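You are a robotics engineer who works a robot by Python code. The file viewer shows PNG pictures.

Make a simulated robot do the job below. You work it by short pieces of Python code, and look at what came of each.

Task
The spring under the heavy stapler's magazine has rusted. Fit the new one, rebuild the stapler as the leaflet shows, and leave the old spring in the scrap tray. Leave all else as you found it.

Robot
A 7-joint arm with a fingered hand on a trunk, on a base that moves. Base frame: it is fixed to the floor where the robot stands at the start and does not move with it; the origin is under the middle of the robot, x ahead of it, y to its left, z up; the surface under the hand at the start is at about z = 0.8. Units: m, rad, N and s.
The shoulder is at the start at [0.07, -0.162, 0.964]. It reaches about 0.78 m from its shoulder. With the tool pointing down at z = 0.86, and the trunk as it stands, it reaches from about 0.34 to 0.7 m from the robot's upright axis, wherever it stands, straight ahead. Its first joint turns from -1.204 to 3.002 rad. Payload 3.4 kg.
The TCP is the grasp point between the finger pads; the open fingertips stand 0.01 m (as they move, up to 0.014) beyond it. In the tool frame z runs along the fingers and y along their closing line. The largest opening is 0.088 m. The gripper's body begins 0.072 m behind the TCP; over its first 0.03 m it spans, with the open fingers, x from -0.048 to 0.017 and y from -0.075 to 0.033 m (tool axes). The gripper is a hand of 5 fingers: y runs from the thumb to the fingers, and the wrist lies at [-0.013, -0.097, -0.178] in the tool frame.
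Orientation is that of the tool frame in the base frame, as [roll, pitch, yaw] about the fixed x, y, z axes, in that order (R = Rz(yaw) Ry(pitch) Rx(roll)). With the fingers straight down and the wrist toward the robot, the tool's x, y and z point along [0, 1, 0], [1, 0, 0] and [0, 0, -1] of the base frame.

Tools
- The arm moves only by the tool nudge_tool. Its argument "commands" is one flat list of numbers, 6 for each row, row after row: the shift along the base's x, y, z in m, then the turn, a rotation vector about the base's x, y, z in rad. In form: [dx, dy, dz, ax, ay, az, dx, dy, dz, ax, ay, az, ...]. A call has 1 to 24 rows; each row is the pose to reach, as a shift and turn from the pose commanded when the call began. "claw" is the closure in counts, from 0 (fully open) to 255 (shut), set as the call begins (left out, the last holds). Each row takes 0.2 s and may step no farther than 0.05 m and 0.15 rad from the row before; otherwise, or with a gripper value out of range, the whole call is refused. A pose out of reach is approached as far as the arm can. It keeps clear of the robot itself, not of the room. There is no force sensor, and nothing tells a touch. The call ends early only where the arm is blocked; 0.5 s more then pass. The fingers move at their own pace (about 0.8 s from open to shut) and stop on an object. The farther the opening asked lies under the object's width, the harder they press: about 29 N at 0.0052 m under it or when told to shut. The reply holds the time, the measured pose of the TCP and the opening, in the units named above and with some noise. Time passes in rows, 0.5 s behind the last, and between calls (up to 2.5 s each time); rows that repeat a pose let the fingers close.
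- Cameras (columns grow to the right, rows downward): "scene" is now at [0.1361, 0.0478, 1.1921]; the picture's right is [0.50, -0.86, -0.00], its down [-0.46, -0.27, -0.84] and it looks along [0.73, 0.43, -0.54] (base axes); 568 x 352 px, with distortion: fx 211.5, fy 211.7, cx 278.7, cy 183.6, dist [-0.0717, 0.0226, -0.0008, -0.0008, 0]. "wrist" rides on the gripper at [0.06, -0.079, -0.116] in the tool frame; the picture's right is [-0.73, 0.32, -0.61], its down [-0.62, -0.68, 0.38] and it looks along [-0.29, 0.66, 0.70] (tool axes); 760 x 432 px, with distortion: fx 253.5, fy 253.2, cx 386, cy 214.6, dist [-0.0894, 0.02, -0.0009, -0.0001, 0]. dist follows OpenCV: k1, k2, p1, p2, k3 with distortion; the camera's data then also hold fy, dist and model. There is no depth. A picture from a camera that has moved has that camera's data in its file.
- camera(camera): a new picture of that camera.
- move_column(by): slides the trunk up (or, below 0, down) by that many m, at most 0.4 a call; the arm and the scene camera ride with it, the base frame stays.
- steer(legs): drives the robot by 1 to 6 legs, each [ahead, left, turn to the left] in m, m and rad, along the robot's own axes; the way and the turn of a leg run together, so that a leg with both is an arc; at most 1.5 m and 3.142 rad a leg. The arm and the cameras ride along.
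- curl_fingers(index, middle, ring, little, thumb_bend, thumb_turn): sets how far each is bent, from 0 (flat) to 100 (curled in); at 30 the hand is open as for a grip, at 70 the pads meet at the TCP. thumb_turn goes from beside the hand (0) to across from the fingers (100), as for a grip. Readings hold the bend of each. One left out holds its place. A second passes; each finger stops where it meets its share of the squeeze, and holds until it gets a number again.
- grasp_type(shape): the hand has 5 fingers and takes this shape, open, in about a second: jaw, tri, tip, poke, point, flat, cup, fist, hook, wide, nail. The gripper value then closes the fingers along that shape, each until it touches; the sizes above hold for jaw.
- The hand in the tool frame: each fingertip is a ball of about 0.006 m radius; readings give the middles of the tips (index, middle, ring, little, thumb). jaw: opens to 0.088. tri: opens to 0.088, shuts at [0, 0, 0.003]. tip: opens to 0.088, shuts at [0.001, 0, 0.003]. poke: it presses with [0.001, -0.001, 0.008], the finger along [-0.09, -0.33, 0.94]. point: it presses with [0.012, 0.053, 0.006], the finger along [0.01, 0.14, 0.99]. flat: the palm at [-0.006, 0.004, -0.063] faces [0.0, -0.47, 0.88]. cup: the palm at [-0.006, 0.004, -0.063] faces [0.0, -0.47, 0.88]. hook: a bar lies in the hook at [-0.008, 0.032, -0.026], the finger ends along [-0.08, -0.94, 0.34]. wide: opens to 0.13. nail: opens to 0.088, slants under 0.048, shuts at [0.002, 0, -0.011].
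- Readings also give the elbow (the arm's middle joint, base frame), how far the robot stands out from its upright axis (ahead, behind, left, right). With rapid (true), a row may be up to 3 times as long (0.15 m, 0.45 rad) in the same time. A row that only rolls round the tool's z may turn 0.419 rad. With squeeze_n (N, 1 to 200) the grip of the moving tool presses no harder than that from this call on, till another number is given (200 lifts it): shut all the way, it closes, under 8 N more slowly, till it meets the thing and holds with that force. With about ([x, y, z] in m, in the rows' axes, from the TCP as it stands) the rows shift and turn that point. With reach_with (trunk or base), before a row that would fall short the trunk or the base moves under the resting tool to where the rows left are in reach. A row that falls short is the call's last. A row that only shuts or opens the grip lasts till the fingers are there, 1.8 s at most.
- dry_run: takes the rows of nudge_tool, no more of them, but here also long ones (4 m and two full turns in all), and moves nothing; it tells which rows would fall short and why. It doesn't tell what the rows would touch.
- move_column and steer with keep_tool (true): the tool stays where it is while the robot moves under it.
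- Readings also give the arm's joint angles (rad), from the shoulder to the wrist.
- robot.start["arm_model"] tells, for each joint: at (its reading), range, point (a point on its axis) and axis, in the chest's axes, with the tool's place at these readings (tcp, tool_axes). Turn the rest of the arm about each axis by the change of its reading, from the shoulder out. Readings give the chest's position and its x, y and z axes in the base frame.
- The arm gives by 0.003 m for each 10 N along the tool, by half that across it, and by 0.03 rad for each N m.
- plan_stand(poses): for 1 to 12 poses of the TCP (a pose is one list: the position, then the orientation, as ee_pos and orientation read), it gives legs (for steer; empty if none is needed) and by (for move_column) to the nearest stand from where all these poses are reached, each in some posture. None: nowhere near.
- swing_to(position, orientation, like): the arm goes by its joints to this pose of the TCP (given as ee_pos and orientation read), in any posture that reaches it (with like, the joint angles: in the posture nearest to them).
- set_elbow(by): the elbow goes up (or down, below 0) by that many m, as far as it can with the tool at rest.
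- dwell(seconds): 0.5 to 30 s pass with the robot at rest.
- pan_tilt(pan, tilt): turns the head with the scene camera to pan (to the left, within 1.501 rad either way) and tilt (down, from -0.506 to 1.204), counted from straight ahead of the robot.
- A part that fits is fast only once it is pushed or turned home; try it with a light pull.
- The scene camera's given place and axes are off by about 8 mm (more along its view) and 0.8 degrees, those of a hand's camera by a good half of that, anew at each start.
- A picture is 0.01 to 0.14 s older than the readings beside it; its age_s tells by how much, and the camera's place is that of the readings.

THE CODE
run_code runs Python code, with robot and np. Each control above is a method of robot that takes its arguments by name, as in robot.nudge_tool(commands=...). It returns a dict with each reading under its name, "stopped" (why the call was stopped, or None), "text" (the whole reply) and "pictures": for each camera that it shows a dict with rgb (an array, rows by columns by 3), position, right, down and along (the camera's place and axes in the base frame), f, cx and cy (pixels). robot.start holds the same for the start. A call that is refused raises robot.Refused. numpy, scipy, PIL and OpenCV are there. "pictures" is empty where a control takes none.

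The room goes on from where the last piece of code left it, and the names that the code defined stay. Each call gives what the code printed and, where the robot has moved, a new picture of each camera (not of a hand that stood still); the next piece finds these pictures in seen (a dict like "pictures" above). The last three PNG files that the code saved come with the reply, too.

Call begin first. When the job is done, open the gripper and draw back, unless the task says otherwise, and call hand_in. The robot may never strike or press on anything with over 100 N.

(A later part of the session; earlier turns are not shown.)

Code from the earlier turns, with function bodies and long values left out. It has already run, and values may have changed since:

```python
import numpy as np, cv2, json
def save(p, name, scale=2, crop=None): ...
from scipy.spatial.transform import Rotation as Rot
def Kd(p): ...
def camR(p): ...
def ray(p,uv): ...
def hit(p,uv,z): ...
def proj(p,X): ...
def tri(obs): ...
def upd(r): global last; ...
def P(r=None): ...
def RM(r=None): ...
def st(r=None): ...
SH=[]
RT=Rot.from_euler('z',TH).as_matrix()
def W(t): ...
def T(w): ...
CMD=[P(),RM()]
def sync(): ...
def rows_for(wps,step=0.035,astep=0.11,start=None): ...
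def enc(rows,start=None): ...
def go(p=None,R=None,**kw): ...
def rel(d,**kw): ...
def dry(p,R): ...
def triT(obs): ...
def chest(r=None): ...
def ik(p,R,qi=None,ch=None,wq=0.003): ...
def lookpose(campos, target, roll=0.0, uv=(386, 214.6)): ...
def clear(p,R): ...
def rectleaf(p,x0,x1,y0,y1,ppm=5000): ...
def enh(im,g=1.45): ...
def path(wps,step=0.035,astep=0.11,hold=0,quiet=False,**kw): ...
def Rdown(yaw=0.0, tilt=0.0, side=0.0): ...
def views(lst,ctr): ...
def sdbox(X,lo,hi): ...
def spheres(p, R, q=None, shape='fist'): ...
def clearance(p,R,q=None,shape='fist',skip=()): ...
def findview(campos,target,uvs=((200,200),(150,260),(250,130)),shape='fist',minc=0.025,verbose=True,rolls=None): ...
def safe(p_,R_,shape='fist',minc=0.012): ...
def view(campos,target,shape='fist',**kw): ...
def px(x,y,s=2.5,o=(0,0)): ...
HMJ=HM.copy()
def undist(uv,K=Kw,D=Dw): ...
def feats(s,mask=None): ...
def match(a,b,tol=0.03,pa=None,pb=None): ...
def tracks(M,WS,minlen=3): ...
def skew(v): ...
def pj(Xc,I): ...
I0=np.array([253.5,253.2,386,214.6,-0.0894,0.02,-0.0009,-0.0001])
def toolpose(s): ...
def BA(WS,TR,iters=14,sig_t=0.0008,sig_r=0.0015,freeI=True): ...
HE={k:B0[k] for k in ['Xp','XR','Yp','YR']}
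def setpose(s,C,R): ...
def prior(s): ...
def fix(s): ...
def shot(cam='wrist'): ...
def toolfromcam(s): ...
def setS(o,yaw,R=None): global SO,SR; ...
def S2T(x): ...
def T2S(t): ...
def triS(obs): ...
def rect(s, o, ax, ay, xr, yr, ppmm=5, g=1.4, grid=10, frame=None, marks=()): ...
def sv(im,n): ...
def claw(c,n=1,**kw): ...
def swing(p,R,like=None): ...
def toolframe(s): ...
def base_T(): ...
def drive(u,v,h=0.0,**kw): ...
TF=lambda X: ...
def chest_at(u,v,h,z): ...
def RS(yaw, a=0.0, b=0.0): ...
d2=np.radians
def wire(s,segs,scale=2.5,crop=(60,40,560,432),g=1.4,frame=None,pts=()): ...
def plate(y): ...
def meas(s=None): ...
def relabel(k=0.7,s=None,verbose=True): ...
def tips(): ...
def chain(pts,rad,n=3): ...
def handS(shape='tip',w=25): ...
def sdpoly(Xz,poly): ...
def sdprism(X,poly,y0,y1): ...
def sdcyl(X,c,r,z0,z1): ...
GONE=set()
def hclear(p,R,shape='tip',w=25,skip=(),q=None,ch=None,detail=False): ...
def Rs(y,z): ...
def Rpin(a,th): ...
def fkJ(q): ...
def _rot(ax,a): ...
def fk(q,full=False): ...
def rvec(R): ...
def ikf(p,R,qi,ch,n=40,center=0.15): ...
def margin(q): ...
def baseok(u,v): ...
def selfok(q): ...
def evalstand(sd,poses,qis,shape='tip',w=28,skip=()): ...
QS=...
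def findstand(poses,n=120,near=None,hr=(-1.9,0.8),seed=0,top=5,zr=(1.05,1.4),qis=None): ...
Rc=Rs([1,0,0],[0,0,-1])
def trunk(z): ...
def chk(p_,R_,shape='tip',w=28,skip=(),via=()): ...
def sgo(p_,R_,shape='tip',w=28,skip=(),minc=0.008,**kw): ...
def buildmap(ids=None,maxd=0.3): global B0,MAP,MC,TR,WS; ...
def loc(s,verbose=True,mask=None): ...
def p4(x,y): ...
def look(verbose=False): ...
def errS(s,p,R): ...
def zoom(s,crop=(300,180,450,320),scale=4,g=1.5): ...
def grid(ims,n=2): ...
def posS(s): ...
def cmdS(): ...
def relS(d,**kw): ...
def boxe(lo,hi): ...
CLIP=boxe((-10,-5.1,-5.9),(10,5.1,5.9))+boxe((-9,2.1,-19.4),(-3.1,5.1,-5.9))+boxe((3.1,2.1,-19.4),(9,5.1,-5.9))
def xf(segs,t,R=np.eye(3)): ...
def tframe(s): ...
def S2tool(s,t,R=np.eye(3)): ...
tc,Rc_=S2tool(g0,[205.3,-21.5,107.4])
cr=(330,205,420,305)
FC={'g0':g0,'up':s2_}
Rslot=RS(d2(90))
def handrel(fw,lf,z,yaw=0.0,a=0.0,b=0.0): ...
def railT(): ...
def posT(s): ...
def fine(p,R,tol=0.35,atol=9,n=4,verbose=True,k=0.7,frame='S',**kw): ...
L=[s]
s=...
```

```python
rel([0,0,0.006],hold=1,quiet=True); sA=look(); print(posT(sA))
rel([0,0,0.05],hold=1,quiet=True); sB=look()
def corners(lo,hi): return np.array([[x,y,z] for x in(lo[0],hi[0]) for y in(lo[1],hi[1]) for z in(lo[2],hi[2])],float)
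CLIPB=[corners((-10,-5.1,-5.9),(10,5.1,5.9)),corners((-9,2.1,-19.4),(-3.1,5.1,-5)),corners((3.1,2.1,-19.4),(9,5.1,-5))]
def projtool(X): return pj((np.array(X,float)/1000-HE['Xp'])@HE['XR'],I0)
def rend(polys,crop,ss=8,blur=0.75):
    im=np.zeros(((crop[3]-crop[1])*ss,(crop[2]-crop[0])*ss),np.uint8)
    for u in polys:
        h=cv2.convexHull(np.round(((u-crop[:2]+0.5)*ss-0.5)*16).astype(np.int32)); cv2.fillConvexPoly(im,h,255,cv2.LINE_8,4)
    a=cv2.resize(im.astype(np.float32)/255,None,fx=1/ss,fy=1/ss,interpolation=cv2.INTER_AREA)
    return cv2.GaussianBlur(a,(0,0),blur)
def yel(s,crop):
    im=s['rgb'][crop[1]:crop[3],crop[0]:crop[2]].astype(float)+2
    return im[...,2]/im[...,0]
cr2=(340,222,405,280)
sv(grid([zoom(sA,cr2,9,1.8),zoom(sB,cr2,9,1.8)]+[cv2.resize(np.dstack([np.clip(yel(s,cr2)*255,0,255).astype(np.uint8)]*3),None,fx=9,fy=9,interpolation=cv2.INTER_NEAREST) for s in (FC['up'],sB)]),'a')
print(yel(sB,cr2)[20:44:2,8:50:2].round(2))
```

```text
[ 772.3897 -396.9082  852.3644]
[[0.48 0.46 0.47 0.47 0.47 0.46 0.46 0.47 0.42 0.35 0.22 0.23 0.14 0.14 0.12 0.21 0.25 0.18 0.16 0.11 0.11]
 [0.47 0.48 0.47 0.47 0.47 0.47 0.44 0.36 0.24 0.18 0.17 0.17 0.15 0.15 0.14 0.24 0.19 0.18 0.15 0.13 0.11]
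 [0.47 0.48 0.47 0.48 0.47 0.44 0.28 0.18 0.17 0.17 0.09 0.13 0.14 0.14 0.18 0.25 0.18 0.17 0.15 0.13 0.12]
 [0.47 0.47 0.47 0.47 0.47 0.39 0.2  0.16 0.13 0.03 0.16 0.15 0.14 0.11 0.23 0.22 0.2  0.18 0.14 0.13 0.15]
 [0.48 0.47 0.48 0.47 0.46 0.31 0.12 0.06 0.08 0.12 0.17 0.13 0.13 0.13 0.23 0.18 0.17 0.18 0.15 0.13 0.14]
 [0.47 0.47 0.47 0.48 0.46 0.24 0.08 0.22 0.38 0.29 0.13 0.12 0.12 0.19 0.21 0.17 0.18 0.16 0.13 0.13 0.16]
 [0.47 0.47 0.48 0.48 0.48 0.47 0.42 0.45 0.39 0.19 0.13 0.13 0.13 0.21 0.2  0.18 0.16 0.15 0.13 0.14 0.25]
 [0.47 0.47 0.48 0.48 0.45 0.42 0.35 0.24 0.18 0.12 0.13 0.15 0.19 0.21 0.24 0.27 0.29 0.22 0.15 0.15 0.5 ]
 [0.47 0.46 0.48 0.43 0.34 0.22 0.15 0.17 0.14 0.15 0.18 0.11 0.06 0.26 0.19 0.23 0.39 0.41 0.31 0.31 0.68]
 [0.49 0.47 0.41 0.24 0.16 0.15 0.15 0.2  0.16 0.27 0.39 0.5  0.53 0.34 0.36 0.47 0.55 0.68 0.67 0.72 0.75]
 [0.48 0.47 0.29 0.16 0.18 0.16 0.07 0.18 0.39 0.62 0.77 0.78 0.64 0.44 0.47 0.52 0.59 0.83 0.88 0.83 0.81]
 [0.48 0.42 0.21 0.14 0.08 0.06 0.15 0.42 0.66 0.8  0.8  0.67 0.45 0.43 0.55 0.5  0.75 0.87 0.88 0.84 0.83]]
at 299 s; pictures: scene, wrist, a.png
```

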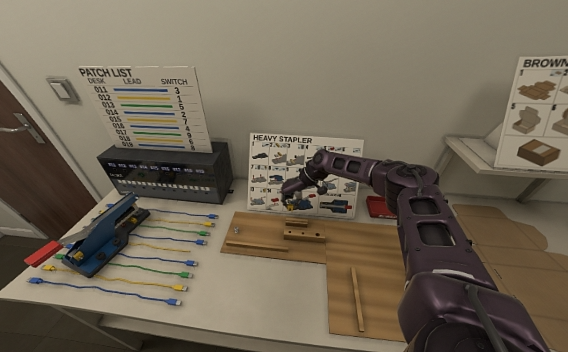

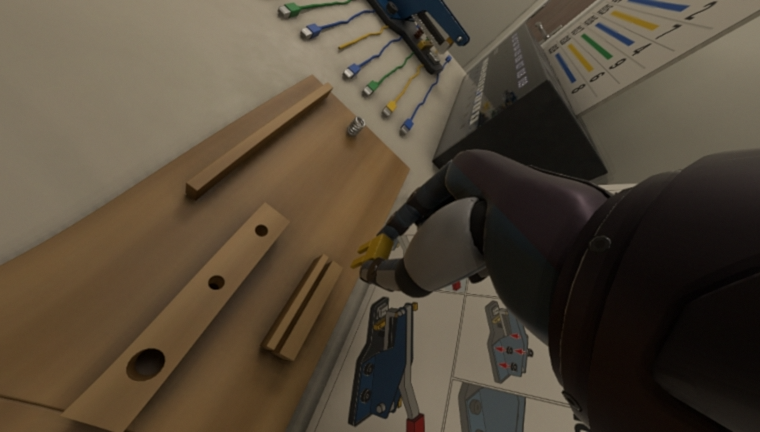

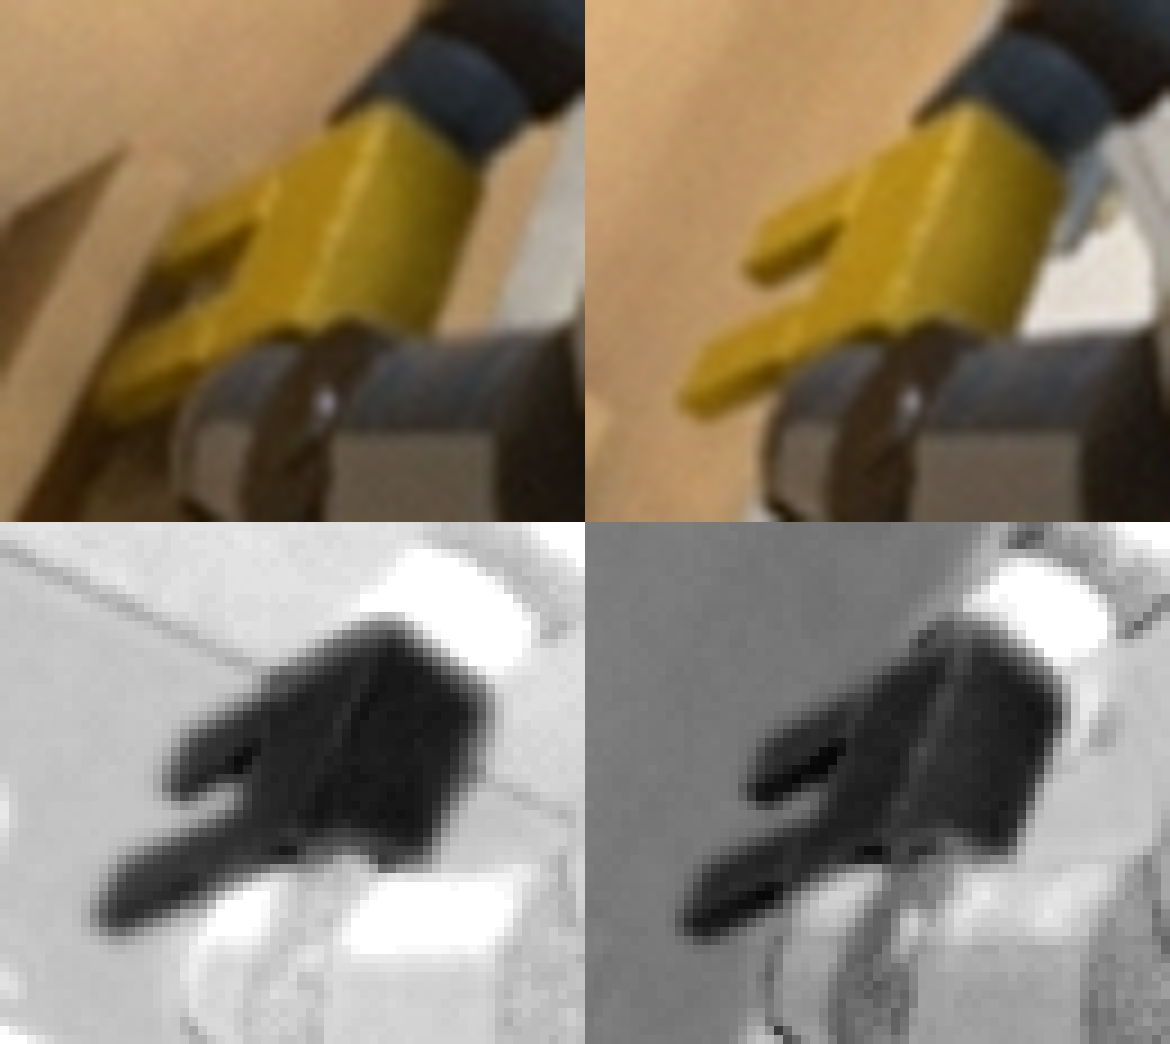

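```python
from scipy.ndimage import map_coordinates, gaussian_filter
def edgefind(s,u,nrm,rad=2.0):
    if 'lin' not in s: s['lin']=np.sqrt(s['rgb'].astype(np.float32))*16
    ts=np.arange(-rad-0.6,rad+0.61,0.2); tg=np.c_[-nrm[:,1],nrm[:,0]]; prof=0
    for o in(-0.7,0,0.7):
        pts=u[:,None]+ts[None,:,None]*nrm[:,None]+o*tg[:,None]
        prof=prof+np.stack([map_coordinates(s['lin'][...,c],[pts[...,1],pts[...,0]],order=1,mode='nearest') for c in range(3)],-1)/3
    g=np.linalg.norm(prof[:,6:]-prof[:,:-6],axis=-1); tt=ts[3:-3]
    gw=g*np.exp(-0.5*(tt/(rad*1.0))**2); j=gw.argmax(1); out=[]
    for i in range(len(u)):
        k=j[i]
        while 0<k<len(tt)-1 and g[i,k+1]>g[i,k]: k+=1
        while 0<k<len(tt)-1 and g[i,k-1]>g[i,k]: k-=1
        sl=slice(max(0,k-4),k+5); w=np.maximum(g[i,sl]-0.6*g[i,k],0)+1e-9
        out.append(((w*tt[sl]).sum()/w.sum(),g[i,k] if 0<k<len(tt)-1 else 0))
    return np.array(out)
def efit(obs,x0,sig,rads=(3,2,1.3,1.3),gmin=8,spx=0.5,verbose=True):
    # obs: list of (shot, fn(x)->(N,2,2) pixel segments, maskfn or None)
    x0=np.array(x0,float); sig=np.array(sig,float); x=x0.copy()
    for rad in rads:
        rows=[];rs=[]
        for s,fn,mk in obs:
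            S=fn(x); D=[(fn(x+np.eye(len(x))[k]*sig[k]*1e-2)-S)/1e-2 for k in range(len(x))]
            U=[];Nn=[];JJ=[]
            for i,(a,b) in enumerate(S):
                Ln=np.linalg.norm(b-a)
                if Ln<0.8: continue
                n_=np.array([a[1]-b[1],b[0]-a[0]])/Ln; m=max(1,int(Ln/1.5))
                for t in ((np.arange(m)+0.5)/m):
                    u=a+(b-a)*t
                    if not(4<u[0]<s['rgb'].shape[1]-5 and 4<u[1]<s['rgb'].shape[0]-5) or (mk and not mk(u)): continue
                    U.append(u);Nn.append(n_);JJ.append([n_@(d[i,0]*(1-t)+d[i,1]*t) for d in D])
            if not U: continue
            o=edgefind(s,np.array(U),np.array(Nn),rad); ok=o[:,1]>gmin
            rows.append(np.array(JJ)[ok]); rs.append(o[ok,0])
        J=np.vstack(rows); r=np.concatenate(rs); d=np.zeros(len(x)); z=(x-x0)/sig
        for it in range(6):
            w=1/(1+((r-J@d)/max(0.35,rad*0.3))**2)/spx**2/2
            H=J.T@(J*w[:,None])+np.eye(len(x)); d=np.linalg.solve(H,J.T@(w*r)-z)
        x=x+d*sig
    sd=np.sqrt(np.diag(np.linalg.inv(H)))*sig
    if verbose: print('fit',x.round(2),'sd',sd.round(2),'n',len(r),'med',np.median(np.abs(r-J@d)).round(2))
    return x
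def pose6(x,t0,R0): return np.array(t0)+x[:3],Rot.from_rotvec(np.radians(x[3:6])).as_matrix()@R0
# clip edges seen by the hand camera when tool y = +x_S (camera on the +y side, behind, above)
def trim(a,b,m=0.9):
    a=np.array(a,float);b=np.array(b,float);d=(b-a)/np.linalg.norm(b-a); return [a+d*m,b-d*m]
CE=np.array([trim(*e) for e in [((10,5.1,5.9),(10,-5.1,5.9)),((10,-5.1,5.9),(-2,-5.1,5.9)),((10,5.1,5.9),(10,5.1,-5.9)),((10,5.1,5.9),(-8,5.1,5.9)),
   ((9,5.1,-7),(9,5.1,-19.4)),((9,5.1,-19.4),(3.1,5.1,-19.4)),((3.1,2.1,-19.4),(3.1,2.1,-10)),((-3.1,5.1,-7),(-3.1,5.1,-19.4)),((-3.1,5.1,-19.4),(-9,5.1,-19.4)),
   ((-9,5.1,-19.4),(-9,2.1,-19.4)),((3.1,5.1,-19.4),(3.1,2.1,-19.4)),((-9,2.1,-19.4),(-9,2.1,-13)),((3.1,5.1,-5.9),(-3.1,5.1,-5.9))]])
def clipfit(s,x0=np.zeros(6),sig=(1.5,0.5,1.5,3,6,3)):
    def fn(x):
        t,R=pose6(x,tc,Rc_); return projtool(CE.reshape(-1,3)@R.T+t).reshape(-1,2,2)
    x=efit([(s,fn,None)],x0,sig); t,R=pose6(x,tc,Rc_); print('   leg end (tool)',(R@[0,3.6,-19.4]+t).round(2)); return t,R
for s in (FC['up'],SH[88],sB): t_,R_=clipfit(s)
sv(wire(sB,list(CE@R_.T+t_),10,cr2,1.8,tframe(sB)),'a')
```

```text
fit [-0.44  0.08 -0.12  0.96  0.85  0.24] sd [0.27 0.44 0.57 1.47 0.56 1.02] n 61 med 0.23
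   leg end (tool) [ 4.47  0.13 22.37]
fit [-0.28  0.    0.44  0.78 -1.46 -1.01] sd [0.28 0.44 0.57 1.61 0.64 1.03] n 56 med 0.15
   leg end (tool) [ 3.85  0.03 23.07]
fit [-0.17  0.02  0.31  1.16 -1.1  -1.22] sd [0.28 0.44 0.58 1.6  0.61 1.03] n 55 med 0.2
   leg end (tool) [ 4.08 -0.1  22.92]
at 299 s; pictures: a.png
```

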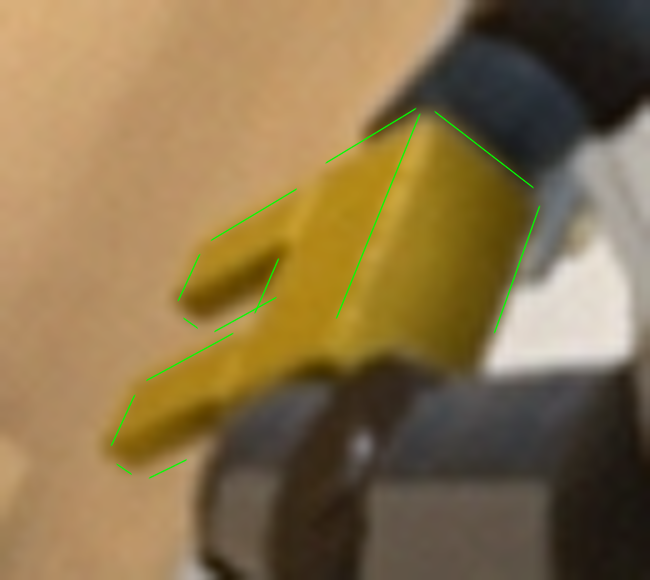

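```python
def projT(s,X,dx=None):
    C,R=s['position'],camR(s) if 'Rm' not in s else s['Rm']
    return pj((np.array(X,float)/1000@RT.T-C)@camR(s),I0)
def nohand(u): return HMJ[int(np.clip(u[1],0,431)),int(np.clip(u[0],0,759))]>0 and not(345<u[0]<410 and 215<u[1]<300)
def sub(e,n=3):
    a,b=np.array(e[0],float),np.array(e[1],float); return [[a+(b-a)*i/n,a+(b-a)*(i+1)/n] for i in range(n)]
def circ(c,r,n=12,e1=(1,0,0),e2=(0,1,0)):
    a=np.linspace(0,2*np.pi,n+1); r=r/np.cos(np.pi/n)**0.67; Pp=np.array(c)+r*np.cos(a)[:,None]*np.array(e1)+r*np.sin(a)[:,None]*np.array(e2); return [[Pp[i],Pp[i+1]] for i in range(n)]
def rectE(u0,u1,v0,v1,z,n=3):
    return sub(trim((u0,v0,z),(u0,v1,z)),n)+sub(trim((u1,v0,z),(u1,v1,z)),n)+[trim((u0,v0,z),(u1,v0,z)),trim((u0,v1,z),(u1,v1,z))]
def fixE(g):
    E=rectE(g[0],g[1],g[4],g[5],g[6])+rectE(g[2],g[3],g[4],g[5],g[6])+rectE(g[7],g[8],g[9],g[10],g[11],5)
    E+=circ((g[12],g[13],g[11]),g[16])+circ((g[12],g[14],g[11]),g[16])+circ((g[12],g[15],g[11]),g[17])
    E=np.array(E); E[...,0]+=g[18]*1e-3*(E[...,1]+420); return E
g0_=[760.5,766.9,770.9,782.8,-462.5,-382.5,825.5,698.6,722.4,-517.5,-382.8,835.5,710.4,-402.4,-447.4,-497.4,4.5,7.2,0]
ids=[58,59,60,61,86,87,88,89,90,91,92,sA['id'],sB['id']]
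FXG=efit([(SH[i],(lambda g,s=SH[i]:projT(s,fixE(g).reshape(-1,3)).reshape(-1,2,2)),nohand) for i in ids],g0_,[1]*18+[5])
FXE=fixE(FXG)
def eloc(s,E,frame='T',mask=nohand,sig=(0.5,0.5,0.5,0.6,0.6,0.6),verbose=True,rads=(2.5,1.5,1.3),spx=0.5):
    C0,R0=s['position'].copy(),camR(s); Xw=(np.array(E).reshape(-1,3)/1000 if frame=='T' else S2T(np.array(E).reshape(-1,3)))@RT.T
    def pose(x): return C0+x[:3]/1000,R0@Rot.from_rotvec(x[3:]/1000).as_matrix()
    def fn(x): C,R=pose(x); return pj((Xw-C)@R,I0).reshape(-1,2,2)
    x=efit([(s,fn,mask)],np.zeros(6),sig,rads=rads,verbose=verbose,spx=spx); setpose(s,*pose(x)); return s
for i in range(92,sB['id']+1):
    s=SH[i]; a0=posT(s); eloc(s,FXE,verbose=False); print(i,a0.round(1),posT(s).round(1))
sv(wire(sA,list(FXE),3,(0,120,420,432),1.4,TF),'a')
```

```text
fit [ 760.56  766.65  770.56  782.54 -462.65 -382.78  826.17  698.49  722.5  -512.61 -382.33  835.51  710.42 -402.32 -447.3  -497.53    4.31    7.35    4.73] sd [0.03 0.04 0.04 0.05 0.03 0.09 0.08 0.01 0.01 0.35 0.03 0.04 0.02 0.05 0.03 0.01 0.02 0.01 0.17] n 9151 med 0.19
92 [ 774.6 -397.   849.8] [ 774.3 -397.1  850. ]
93 [ 772.7 -396.7  850.9] [ 772.7 -396.8  850.8]
94 [ 773.5 -397.3  849.9] [ 773.2 -397.4  850. ]
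95 [ 773.4 -396.8  848.7] [ 773.3 -396.8  848.8]
96 [ 772.8 -397.   848.6] [ 772.9 -397.   848.4]
97 [ 772.4 -396.9  852.4] [ 772.3 -397.   852.4]
98 [ 774.4 -397.   901.1] [ 774.2 -397.   901.4]
at 299 s; pictures: a.png
```

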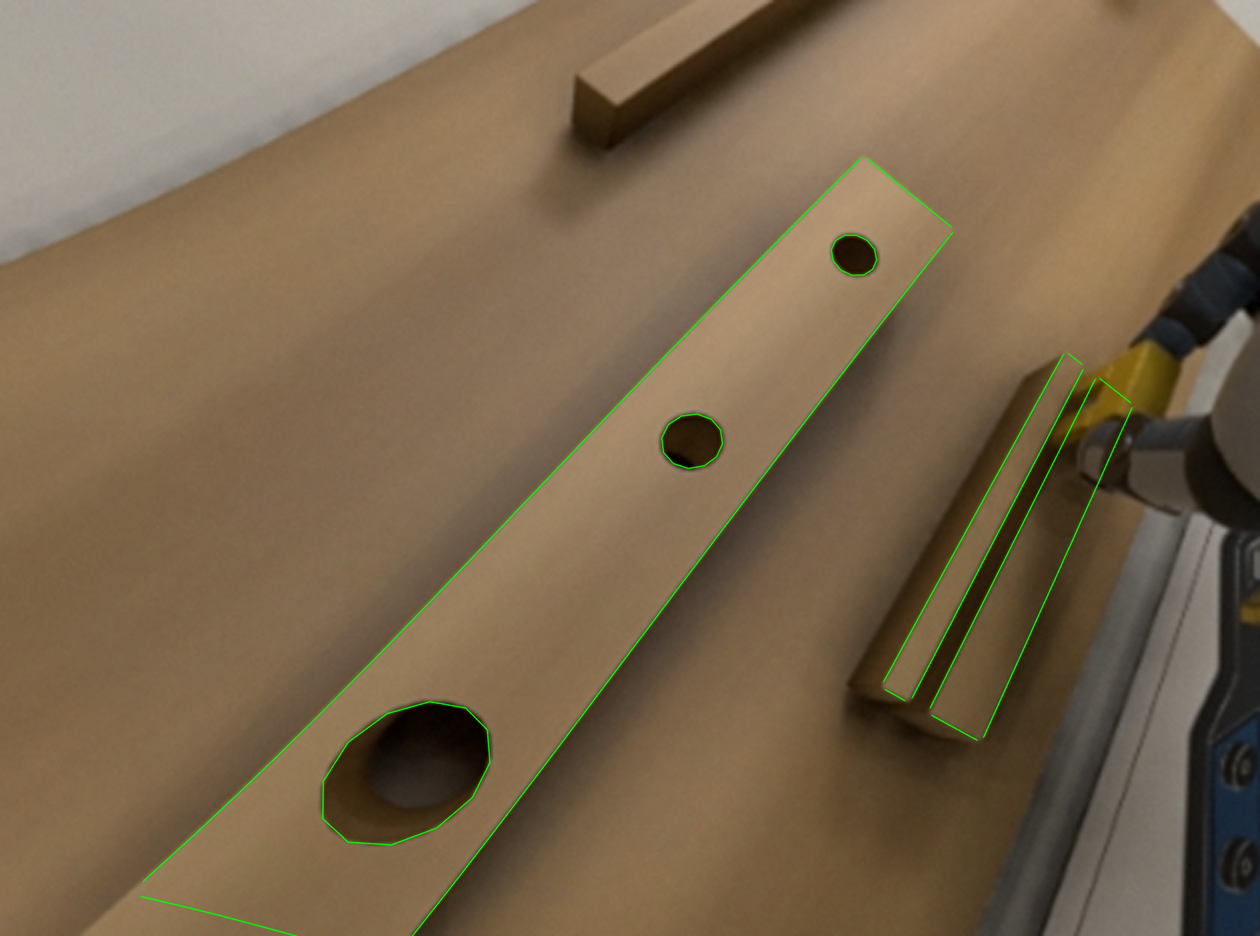

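```python
EL=[None]
def look(verbose=False):
    s=shot(); loc(s,verbose)
    if EL[0]: EL[0](s)
    return s
EL[0]=lambda s: eloc(s,FXE,verbose=False)
go([0.7727,-0.397,0.858],Rslot,step=0.015,quiet=True)
s=fine([0.7727,-0.397,0.851],Rslot,n=5,tol=np.array([0.25,1,0.8]),frame='T'); L=[s]
for i in range(3):
    rel([0,0,-0.0015],hold=1,quiet=True); s=look(); print(posT(s),T(CMD[0])*1000); L.append(s)
sv(grid([wire(s,list(CE@R_.T+t_),8,cr2,1.8,tframe(s)) for s in L]),'a')
```

```text
fine 99 n 18 errT [ 0.35 -0.99  0.18] [-4.8  1.2  3.6]
 fine 100 n 18 errT [ 0.7  -0.56 -0.73] [-4.7  2.4  2.9]
 fine 101 n 25 errT [-0.45  0.56  0.28] [-6.3  1.5  2.8]
 fine 102 n 20 errT [-0.13  0.03 -0.64] [-5.3  2.2  3.4]
[ 773.0451 -396.845   849.1348] [ 772.7 -397.   849.5]
[ 773.5348 -396.8144  848.4949] [ 772.7 -397.   848. ]
[ 772.9625 -396.9498  848.5511] [ 772.7 -397.   846.5]
at 304 s; pictures: scene, wrist, a.png
```

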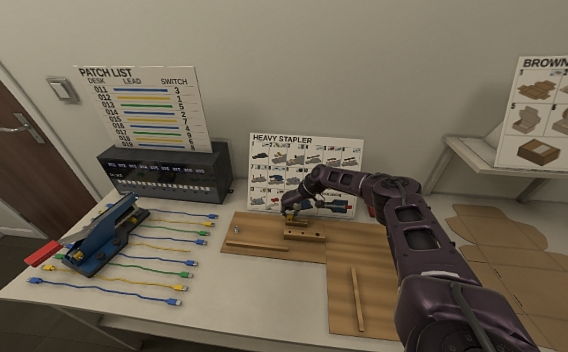

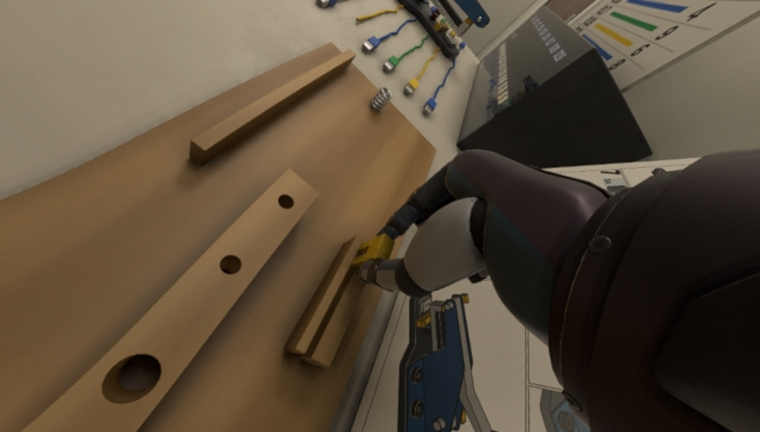

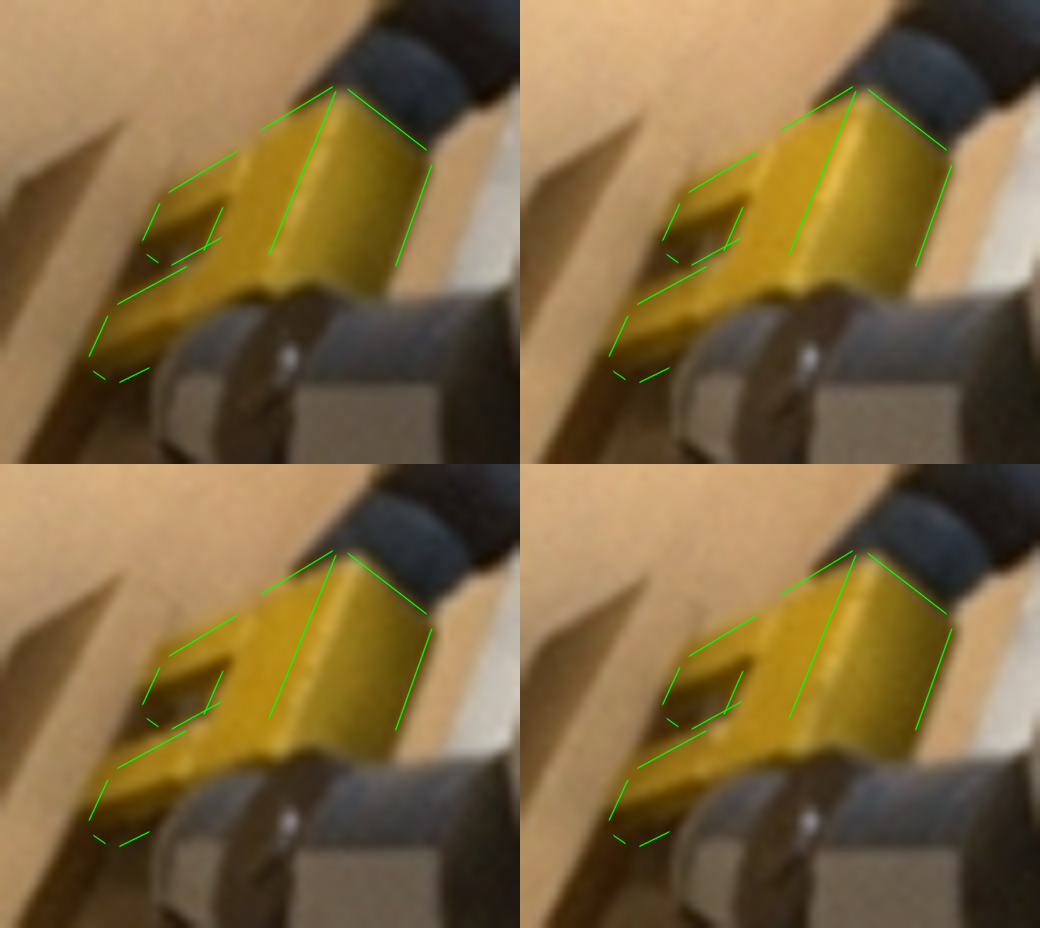

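```python
tips()
for s in L:
    t2,R2=clipfit(s,x0=[0,0,0,0,4 if s is not L[0] else 0,0],sig=(1.5,0.5,1.0,3,8,3))
    print('   T legs',[(tframe(s)(R2@np.array(c_)+t2)*1000).round(1) for c_ in[(6,3.6,-19.4),(-6,3.6,-19.4),(0,0,0)]])
sv(grid([wire(s,list(CE@R2.T+t2),10,cr2,1.8,tframe(s)),wire(s,list(FXE),10,cr2,1.8,TF)]),'a')
a=shot('scene'); sv(zoom(a,(260,190,330,250),12,1.3),'b')
```

```text
w 0.0117 tips [[0.4, 12.5, 3.4], [-7.2, -1.8, -48.9], [-21.0, -4.3, -55.6], [-30.3, -5.4, -59.4], [0.4, -13.3, 3.0]]
fit [-0.05  0.02  0.26  1.02 -0.73  0.14] sd [0.26 0.41 0.52 1.58 0.65 1.06] n 60 med 0.2
   leg end (tool) [ 4.33  0.03 22.85]
   T legs [array([ 768.2, -391.1,  827.4]), array([ 768.2, -403.1,  827.7]), array([ 771.6, -396.6,  847. ])]
fit [-0.11  0.02  0.12  1.11  1.49  0.27] sd [0.26 0.41 0.52 1.5  0.57 0.99] n 61 med 0.21
   leg end (tool) [ 5.03  0.01 22.56]
   T legs [array([ 768. , -391. ,  826.4]), array([ 768. , -403. ,  826.7]), array([ 772.1, -396.5,  845.9])]
fit [-0.34  0.07  0.02  0.59  3.25  0.42] sd [0.25 0.4  0.51 1.42 0.61 1.03] n 59 med 0.16
   leg end (tool) [ 5.38  0.25 22.34]
   T legs [array([ 768.1, -390.7,  826.1]), array([ 768.1, -402.7,  826.3]), array([ 772.8, -396.4,  845.3])]
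fit [-0.4   0.12 -0.02  0.29  2.14  0.3 ] sd [0.25 0.4  0.51 1.43 0.58 1.  ] n 56 med 0.17
   leg end (tool) [ 4.95  0.4  22.38]
   T legs [array([ 768. , -390.7,  826.1]), array([ 768. , -402.7,  826.2]), array([ 772.3, -396.5,  845.4])]
at 304 s; pictures: a.png, b.png
```

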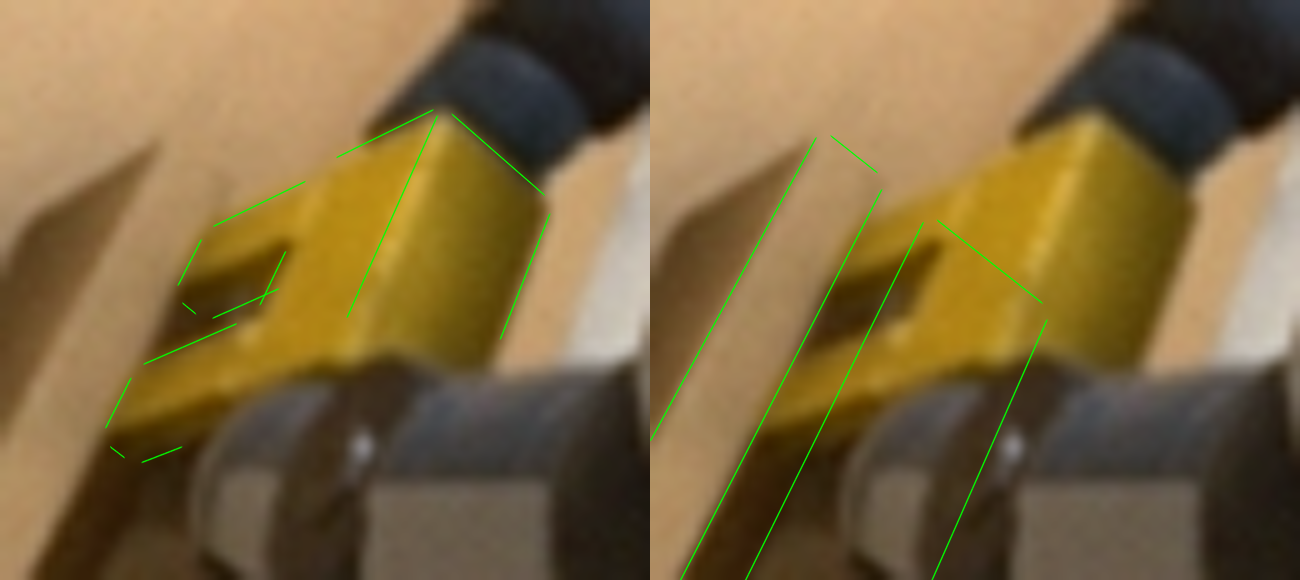

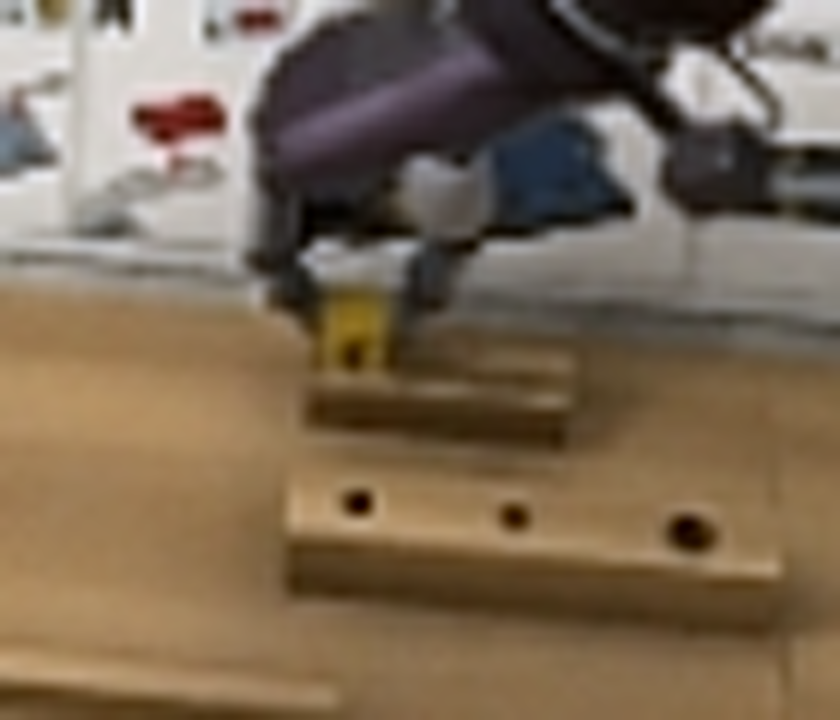

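```python
def legs(s,x0=np.zeros(6)):
    def fn(x):
        t,R=pose6(x,tc,Rc_); return projtool(CE.reshape(-1,3)@R.T+t).reshape(-1,2,2)
    x=efit([(s,fn,None)],x0,(1.5,0.5,1.0,3,8,3),verbose=False); t,R=pose6(x,tc,Rc_)
    return x,tframe(s)(R@np.array([0,3.6,-19.4])+t)*1000
rel([0,0,0.0055],hold=1,quiet=True); s=look(); print(posT(s),T(CMD[0])*1000,*legs(s)); L=[s]
rel([0.0008,0,0],hold=1,quiet=True); s=look(); print(posT(s),T(CMD[0])*1000,*legs(s)); L.append(s)
for i in range(4):
    rel([0,0,-0.001],hold=1,quiet=True); s=look(); print(posT(s),T(CMD[0])*1000,*legs(s)); L.append(s)
sv(grid([wire(s,list(CE@R_.T+t_)[4:10],7,cr2,1.8,tframe(s)) for s in L],3),'a')
```

```text
[ 772.1852 -396.3611  850.4261] [ 772.7 -397.   852. ] [-0.0085  0.0025  0.244   1.171  -0.4434  0.216 ] [ 767.6916 -396.5214  827.6189]
[ 773.3812 -396.8456  851.7855] [ 773.5 -397.   852. ] [-0.0489  0.0506  0.2393  0.371  -0.7112 -0.1035] [ 769.0004 -396.7228  828.9654]
[ 773.7114 -396.3079  850.7416] [ 773.5 -397.   851. ] [-0.1018  0.0536  0.3395  0.1569 -0.8388  0.2833] [ 769.4447 -396.0636  827.8094]
[ 773.009  -396.7013  849.6804] [ 773.5 -397.   850. ] [-0.033   0.0113  0.2709  0.8986 -0.4146  0.1033] [ 768.5156 -396.7808  826.8489]
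[ 773.3255 -396.3493  849.128 ] [ 773.5 -397.   849. ] [-0.0891  0.0588  0.1268  0.8198  1.4152  0.1289] [ 768.2692 -396.3553  826.5602]
[ 773.5626 -396.605   848.8676] [ 773.5 -397.   848. ] [-0.0765  0.034   0.057   1.1793  2.5727  0.7228] [ 768.1217 -396.7144  826.4539]
at 307 s; pictures: scene, wrist, a.png
```

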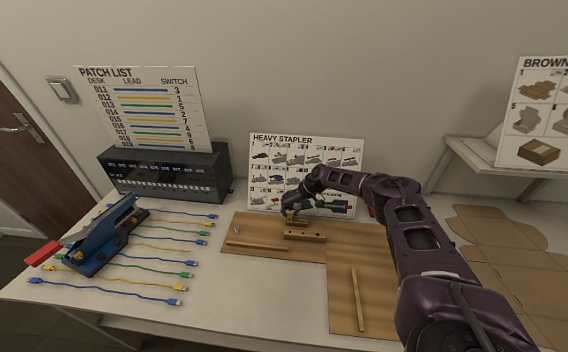

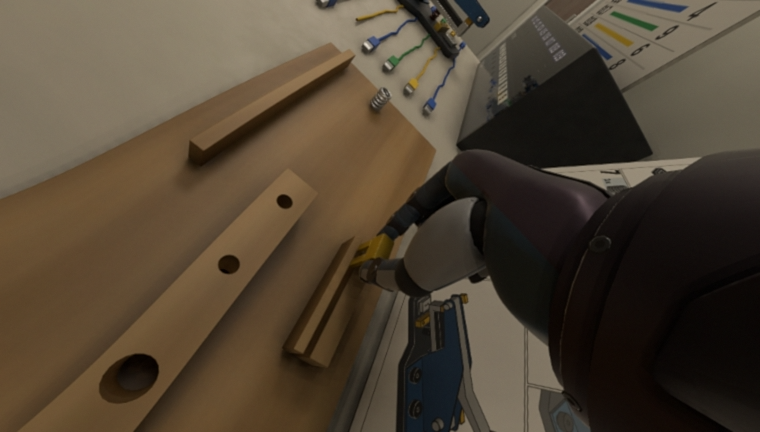

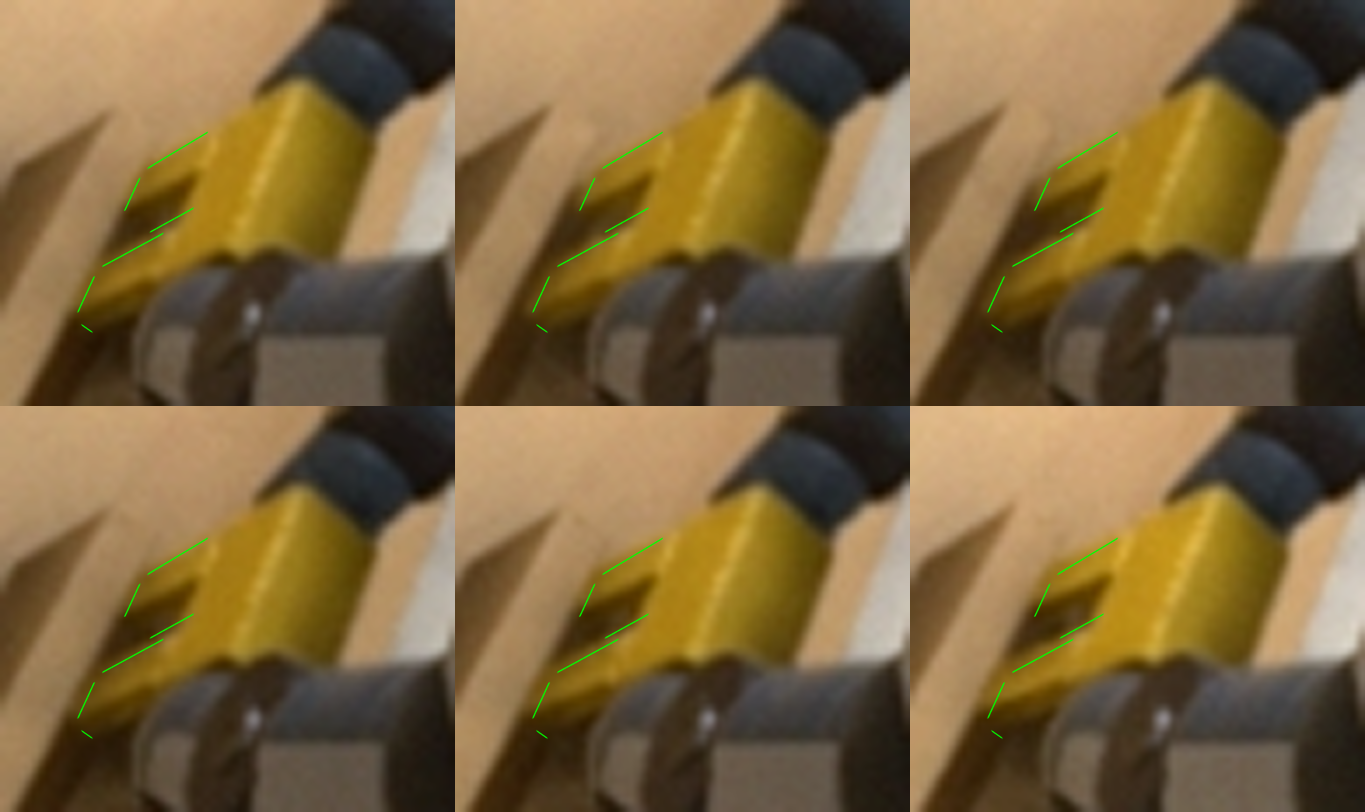

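```python
L=[]
for du in (774.5,775.5,771.8,770.5):
    go([T(CMD[0])[0],-0.397,0.853],Rslot,hold=1,quiet=True)
    go([du/1000,-0.397,0.853],Rslot,hold=1,quiet=True)
    go([du/1000,-0.397,0.8508],Rslot,hold=1,quiet=True); s=look(); print(du,'pre',posT(s).round(1),legs(s)[1].round(1))
    go([du/1000,-0.397,0.847],Rslot,step=0.001,hold=1,quiet=True); s=look(); x,l=legs(s); print('   down',posT(s).round(1),x.round(1),l.round(1)); L.append(s)
    if posT(s)[2]<847.7: break
sv(grid([wire(s,list(CE@R_.T+t_)[4:10],9,cr2,1.8,tframe(s)) for s in L],2),'a')
```

```text
774.5 pre [ 774.5 -395.8  850.6] [ 770.  -395.8  827.7]
   down [ 774.5 -396.7  847.2] [ 0.  -0.   0.3  1.2  1.3  0.3] [ 769.3 -396.8  824.5]
at 310 s; pictures: scene, wrist, a.png
```

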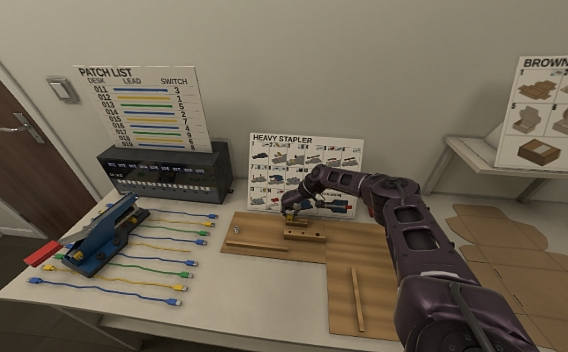

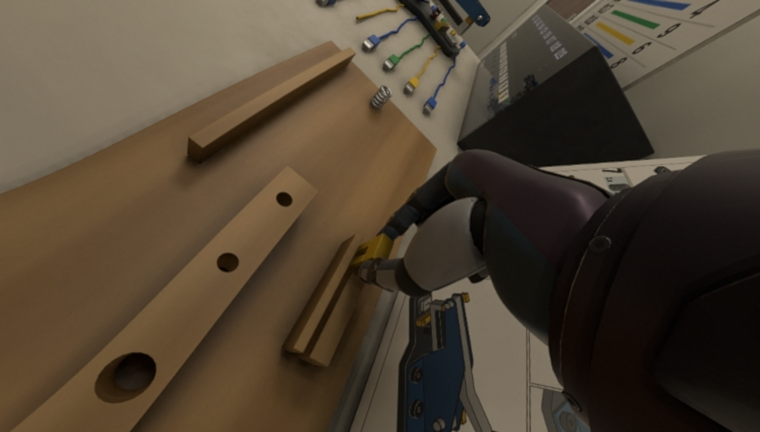

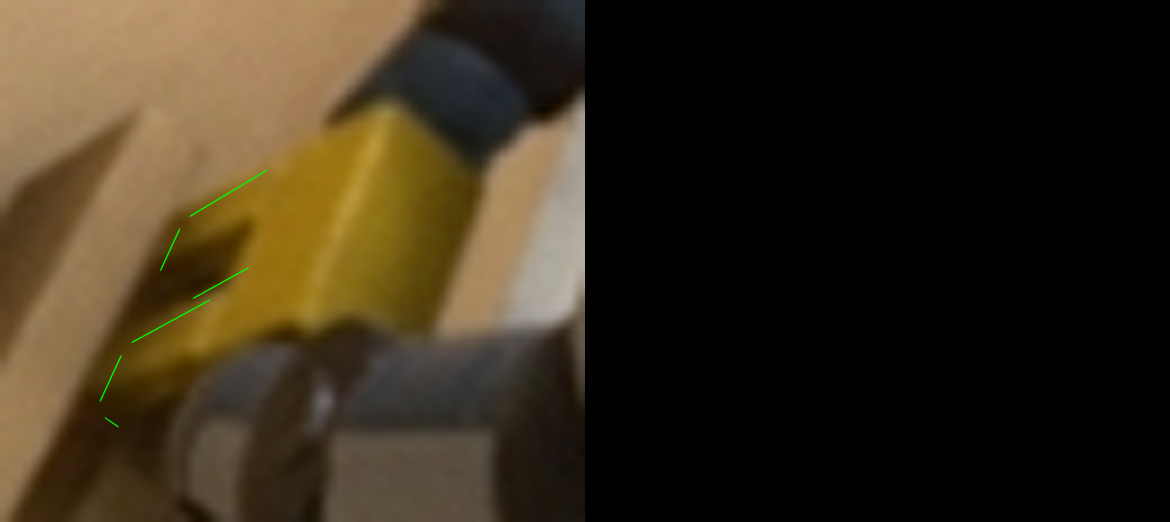

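```python
go([0.7742,-0.397,0.8360],Rslot,step=0.002,hold=1,quiet=True); s1_=look(); print(posT(s1_))
claw(165,5,squeeze_n=15); tips(); s2_=look()
PARK={'fclip':(posT(s1_)/1000,Rslot)}
rel([0,0,0.04],step=0.01,hold=1,quiet=True); s3_=look()
sv(grid([zoom(s,(310,200,420,310),5,1.8) for s in (s1_,s2_,s3_)],3),'a')
```

```text
[ 774.1468 -396.3402  837.3382]
w 0.0325 tips [[-0.1, 21.8, 2.7], [-6.9, -3.1, -39.4], [-20.9, -5.9, -47.3], [-30.7, -7.8, -51.7], [0.3, -23.9, 3.3]]
at 315 s; pictures: scene, wrist, a.png
```

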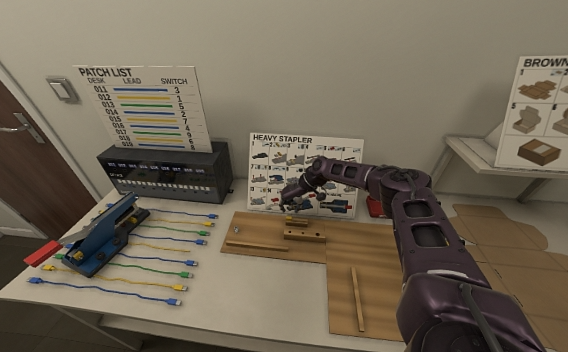

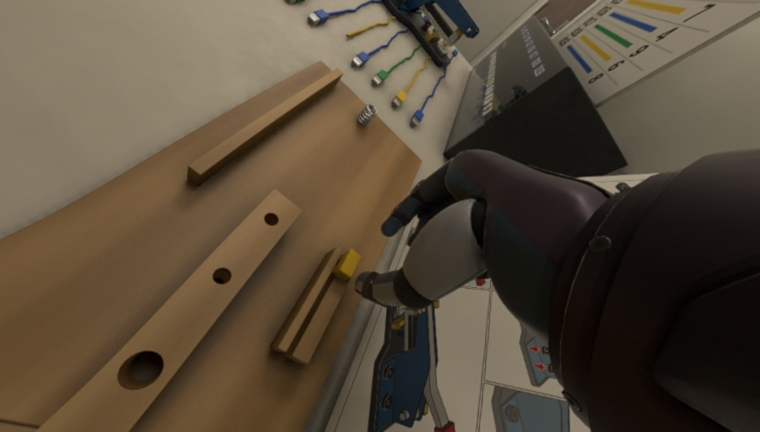

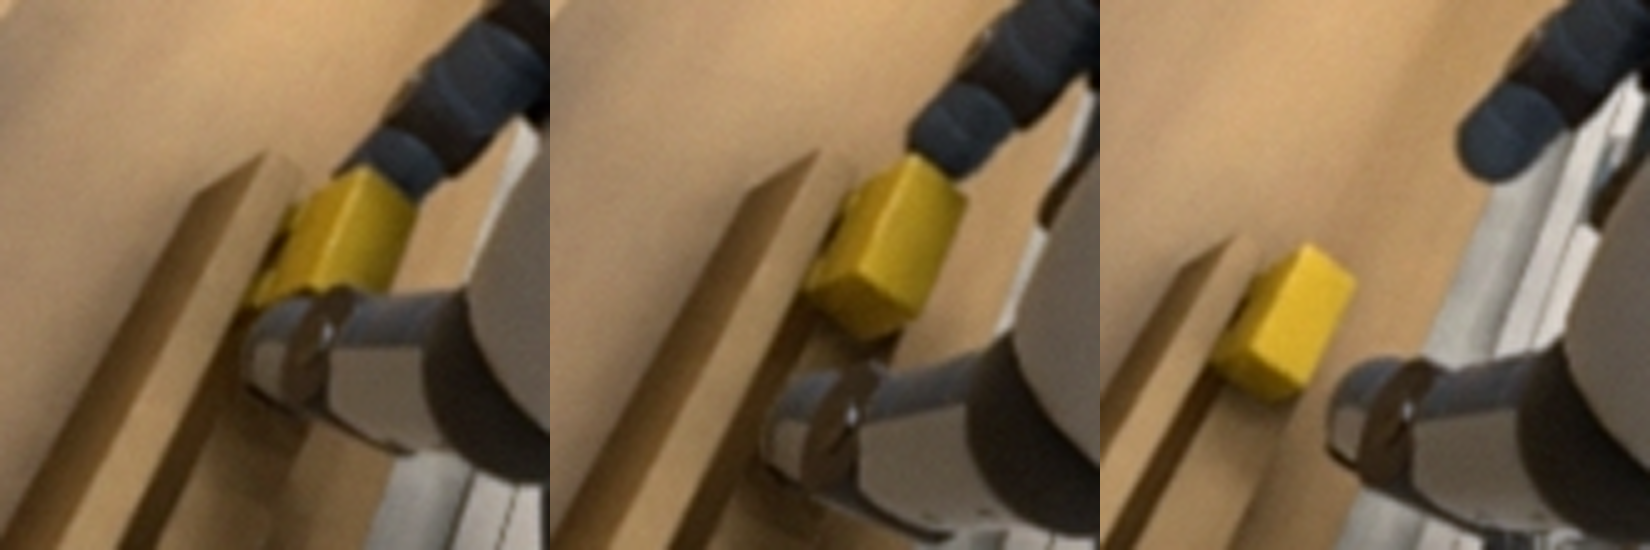

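```python
EL[0]=None
sgo([0.68,-0.41,0.96],Rslot)
sgo(*handrel(0.43,-0.12,1.03,0.4))
trunk(1.33)
drive(0.10,-0.40,0.0)
drive(0.08,0.85,0.0)
upd(robot.pan_tilt(pan=0.0,tilt=0.9)); a=shot('scene'); save(a,'a.png',2)
Rf=Rpin(d2(45),d2(60))
for sd in [(0.60,0.84,-1.1,1.33),(0.60,0.80,-1.1,1.33),(0.56,0.82,-0.9,1.33),(0.6,0.82,-1.0,1.25)]:
    for nm,c_,R_ in [('f',[207,22,95],Rf),('r',[-32,22,54],Rpin(d2(45),d2(45)))]:
        m,qs=evalstand(sd,[(S2T(c_),R_),(S2T(np.array(c_)+[0,65,0]),R_)],QS); print(sd,nm,round(m,2),qs[0].round(2) if qs else None)
```

```text
at T [ 0.6814 -0.4069  0.9595] err mm(T) [ 1.4  3.1 -0.5] ang [-0.005 -0.     0.001] w 0.033 q [1.679, 1.164, -1.944, 1.698, 1.998, -0.759, -0.721]
at T [ 0.5653 -0.3326  1.0294] err mm(T) [ 1.1  1.9 -0.6] ang [-0.002 -0.001  0.002] w 0.033 q [1.906, 1.011, -1.955, 2.351, 1.045, -1.028, 1.121]
chest 1.3282 tcp [ 0.5659 -0.3329  1.156 ] None
base [ 0.101 -0.396 -0.006] stopped None tcp [ 0.529  -0.5221  1.1542]
base [ 0.093  0.855 -0.029] stopped None tcp [0.518  0.7136 1.1554]
(0.6, 0.84, -1.1, 1.33) f 0.39 [ 1.21  0.27 -2.12  1.02  0.71 -0.84 -1.93]
(0.6, 0.84, -1.1, 1.33) r 0.21 [ 1.09  0.82 -2.13  1.55  0.39 -1.01 -1.92]
(0.6, 0.8, -1.1, 1.33) f 0.29 [ 1.22  0.31 -2.12  1.23  0.61 -0.97 -1.79]
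(0.6, 0.8, -1.1, 1.33) r 0.09 [ 1.06  0.84 -2.14  1.69  0.32 -1.12 -1.83]
(0.56, 0.82, -0.9, 1.33) f 0.32 [ 1.22  0.44 -2.12  1.19  0.67 -0.93 -1.76]
(0.56, 0.82, -0.9, 1.33) r 0.11 [ 1.05  0.94 -2.14  1.68  0.36 -1.11 -1.74]
(0.6, 0.82, -1.0, 1.25) f 0.23 [ 1.44  0.53 -2.15  1.51  0.72 -1.05 -1.79]
(0.6, 0.82, -1.0, 1.25) r 0.02 [ 1.26  1.1  -2.16  1.95  0.42 -1.2  -1.93]
at 331 s; pictures: scene, wrist, a.png
```

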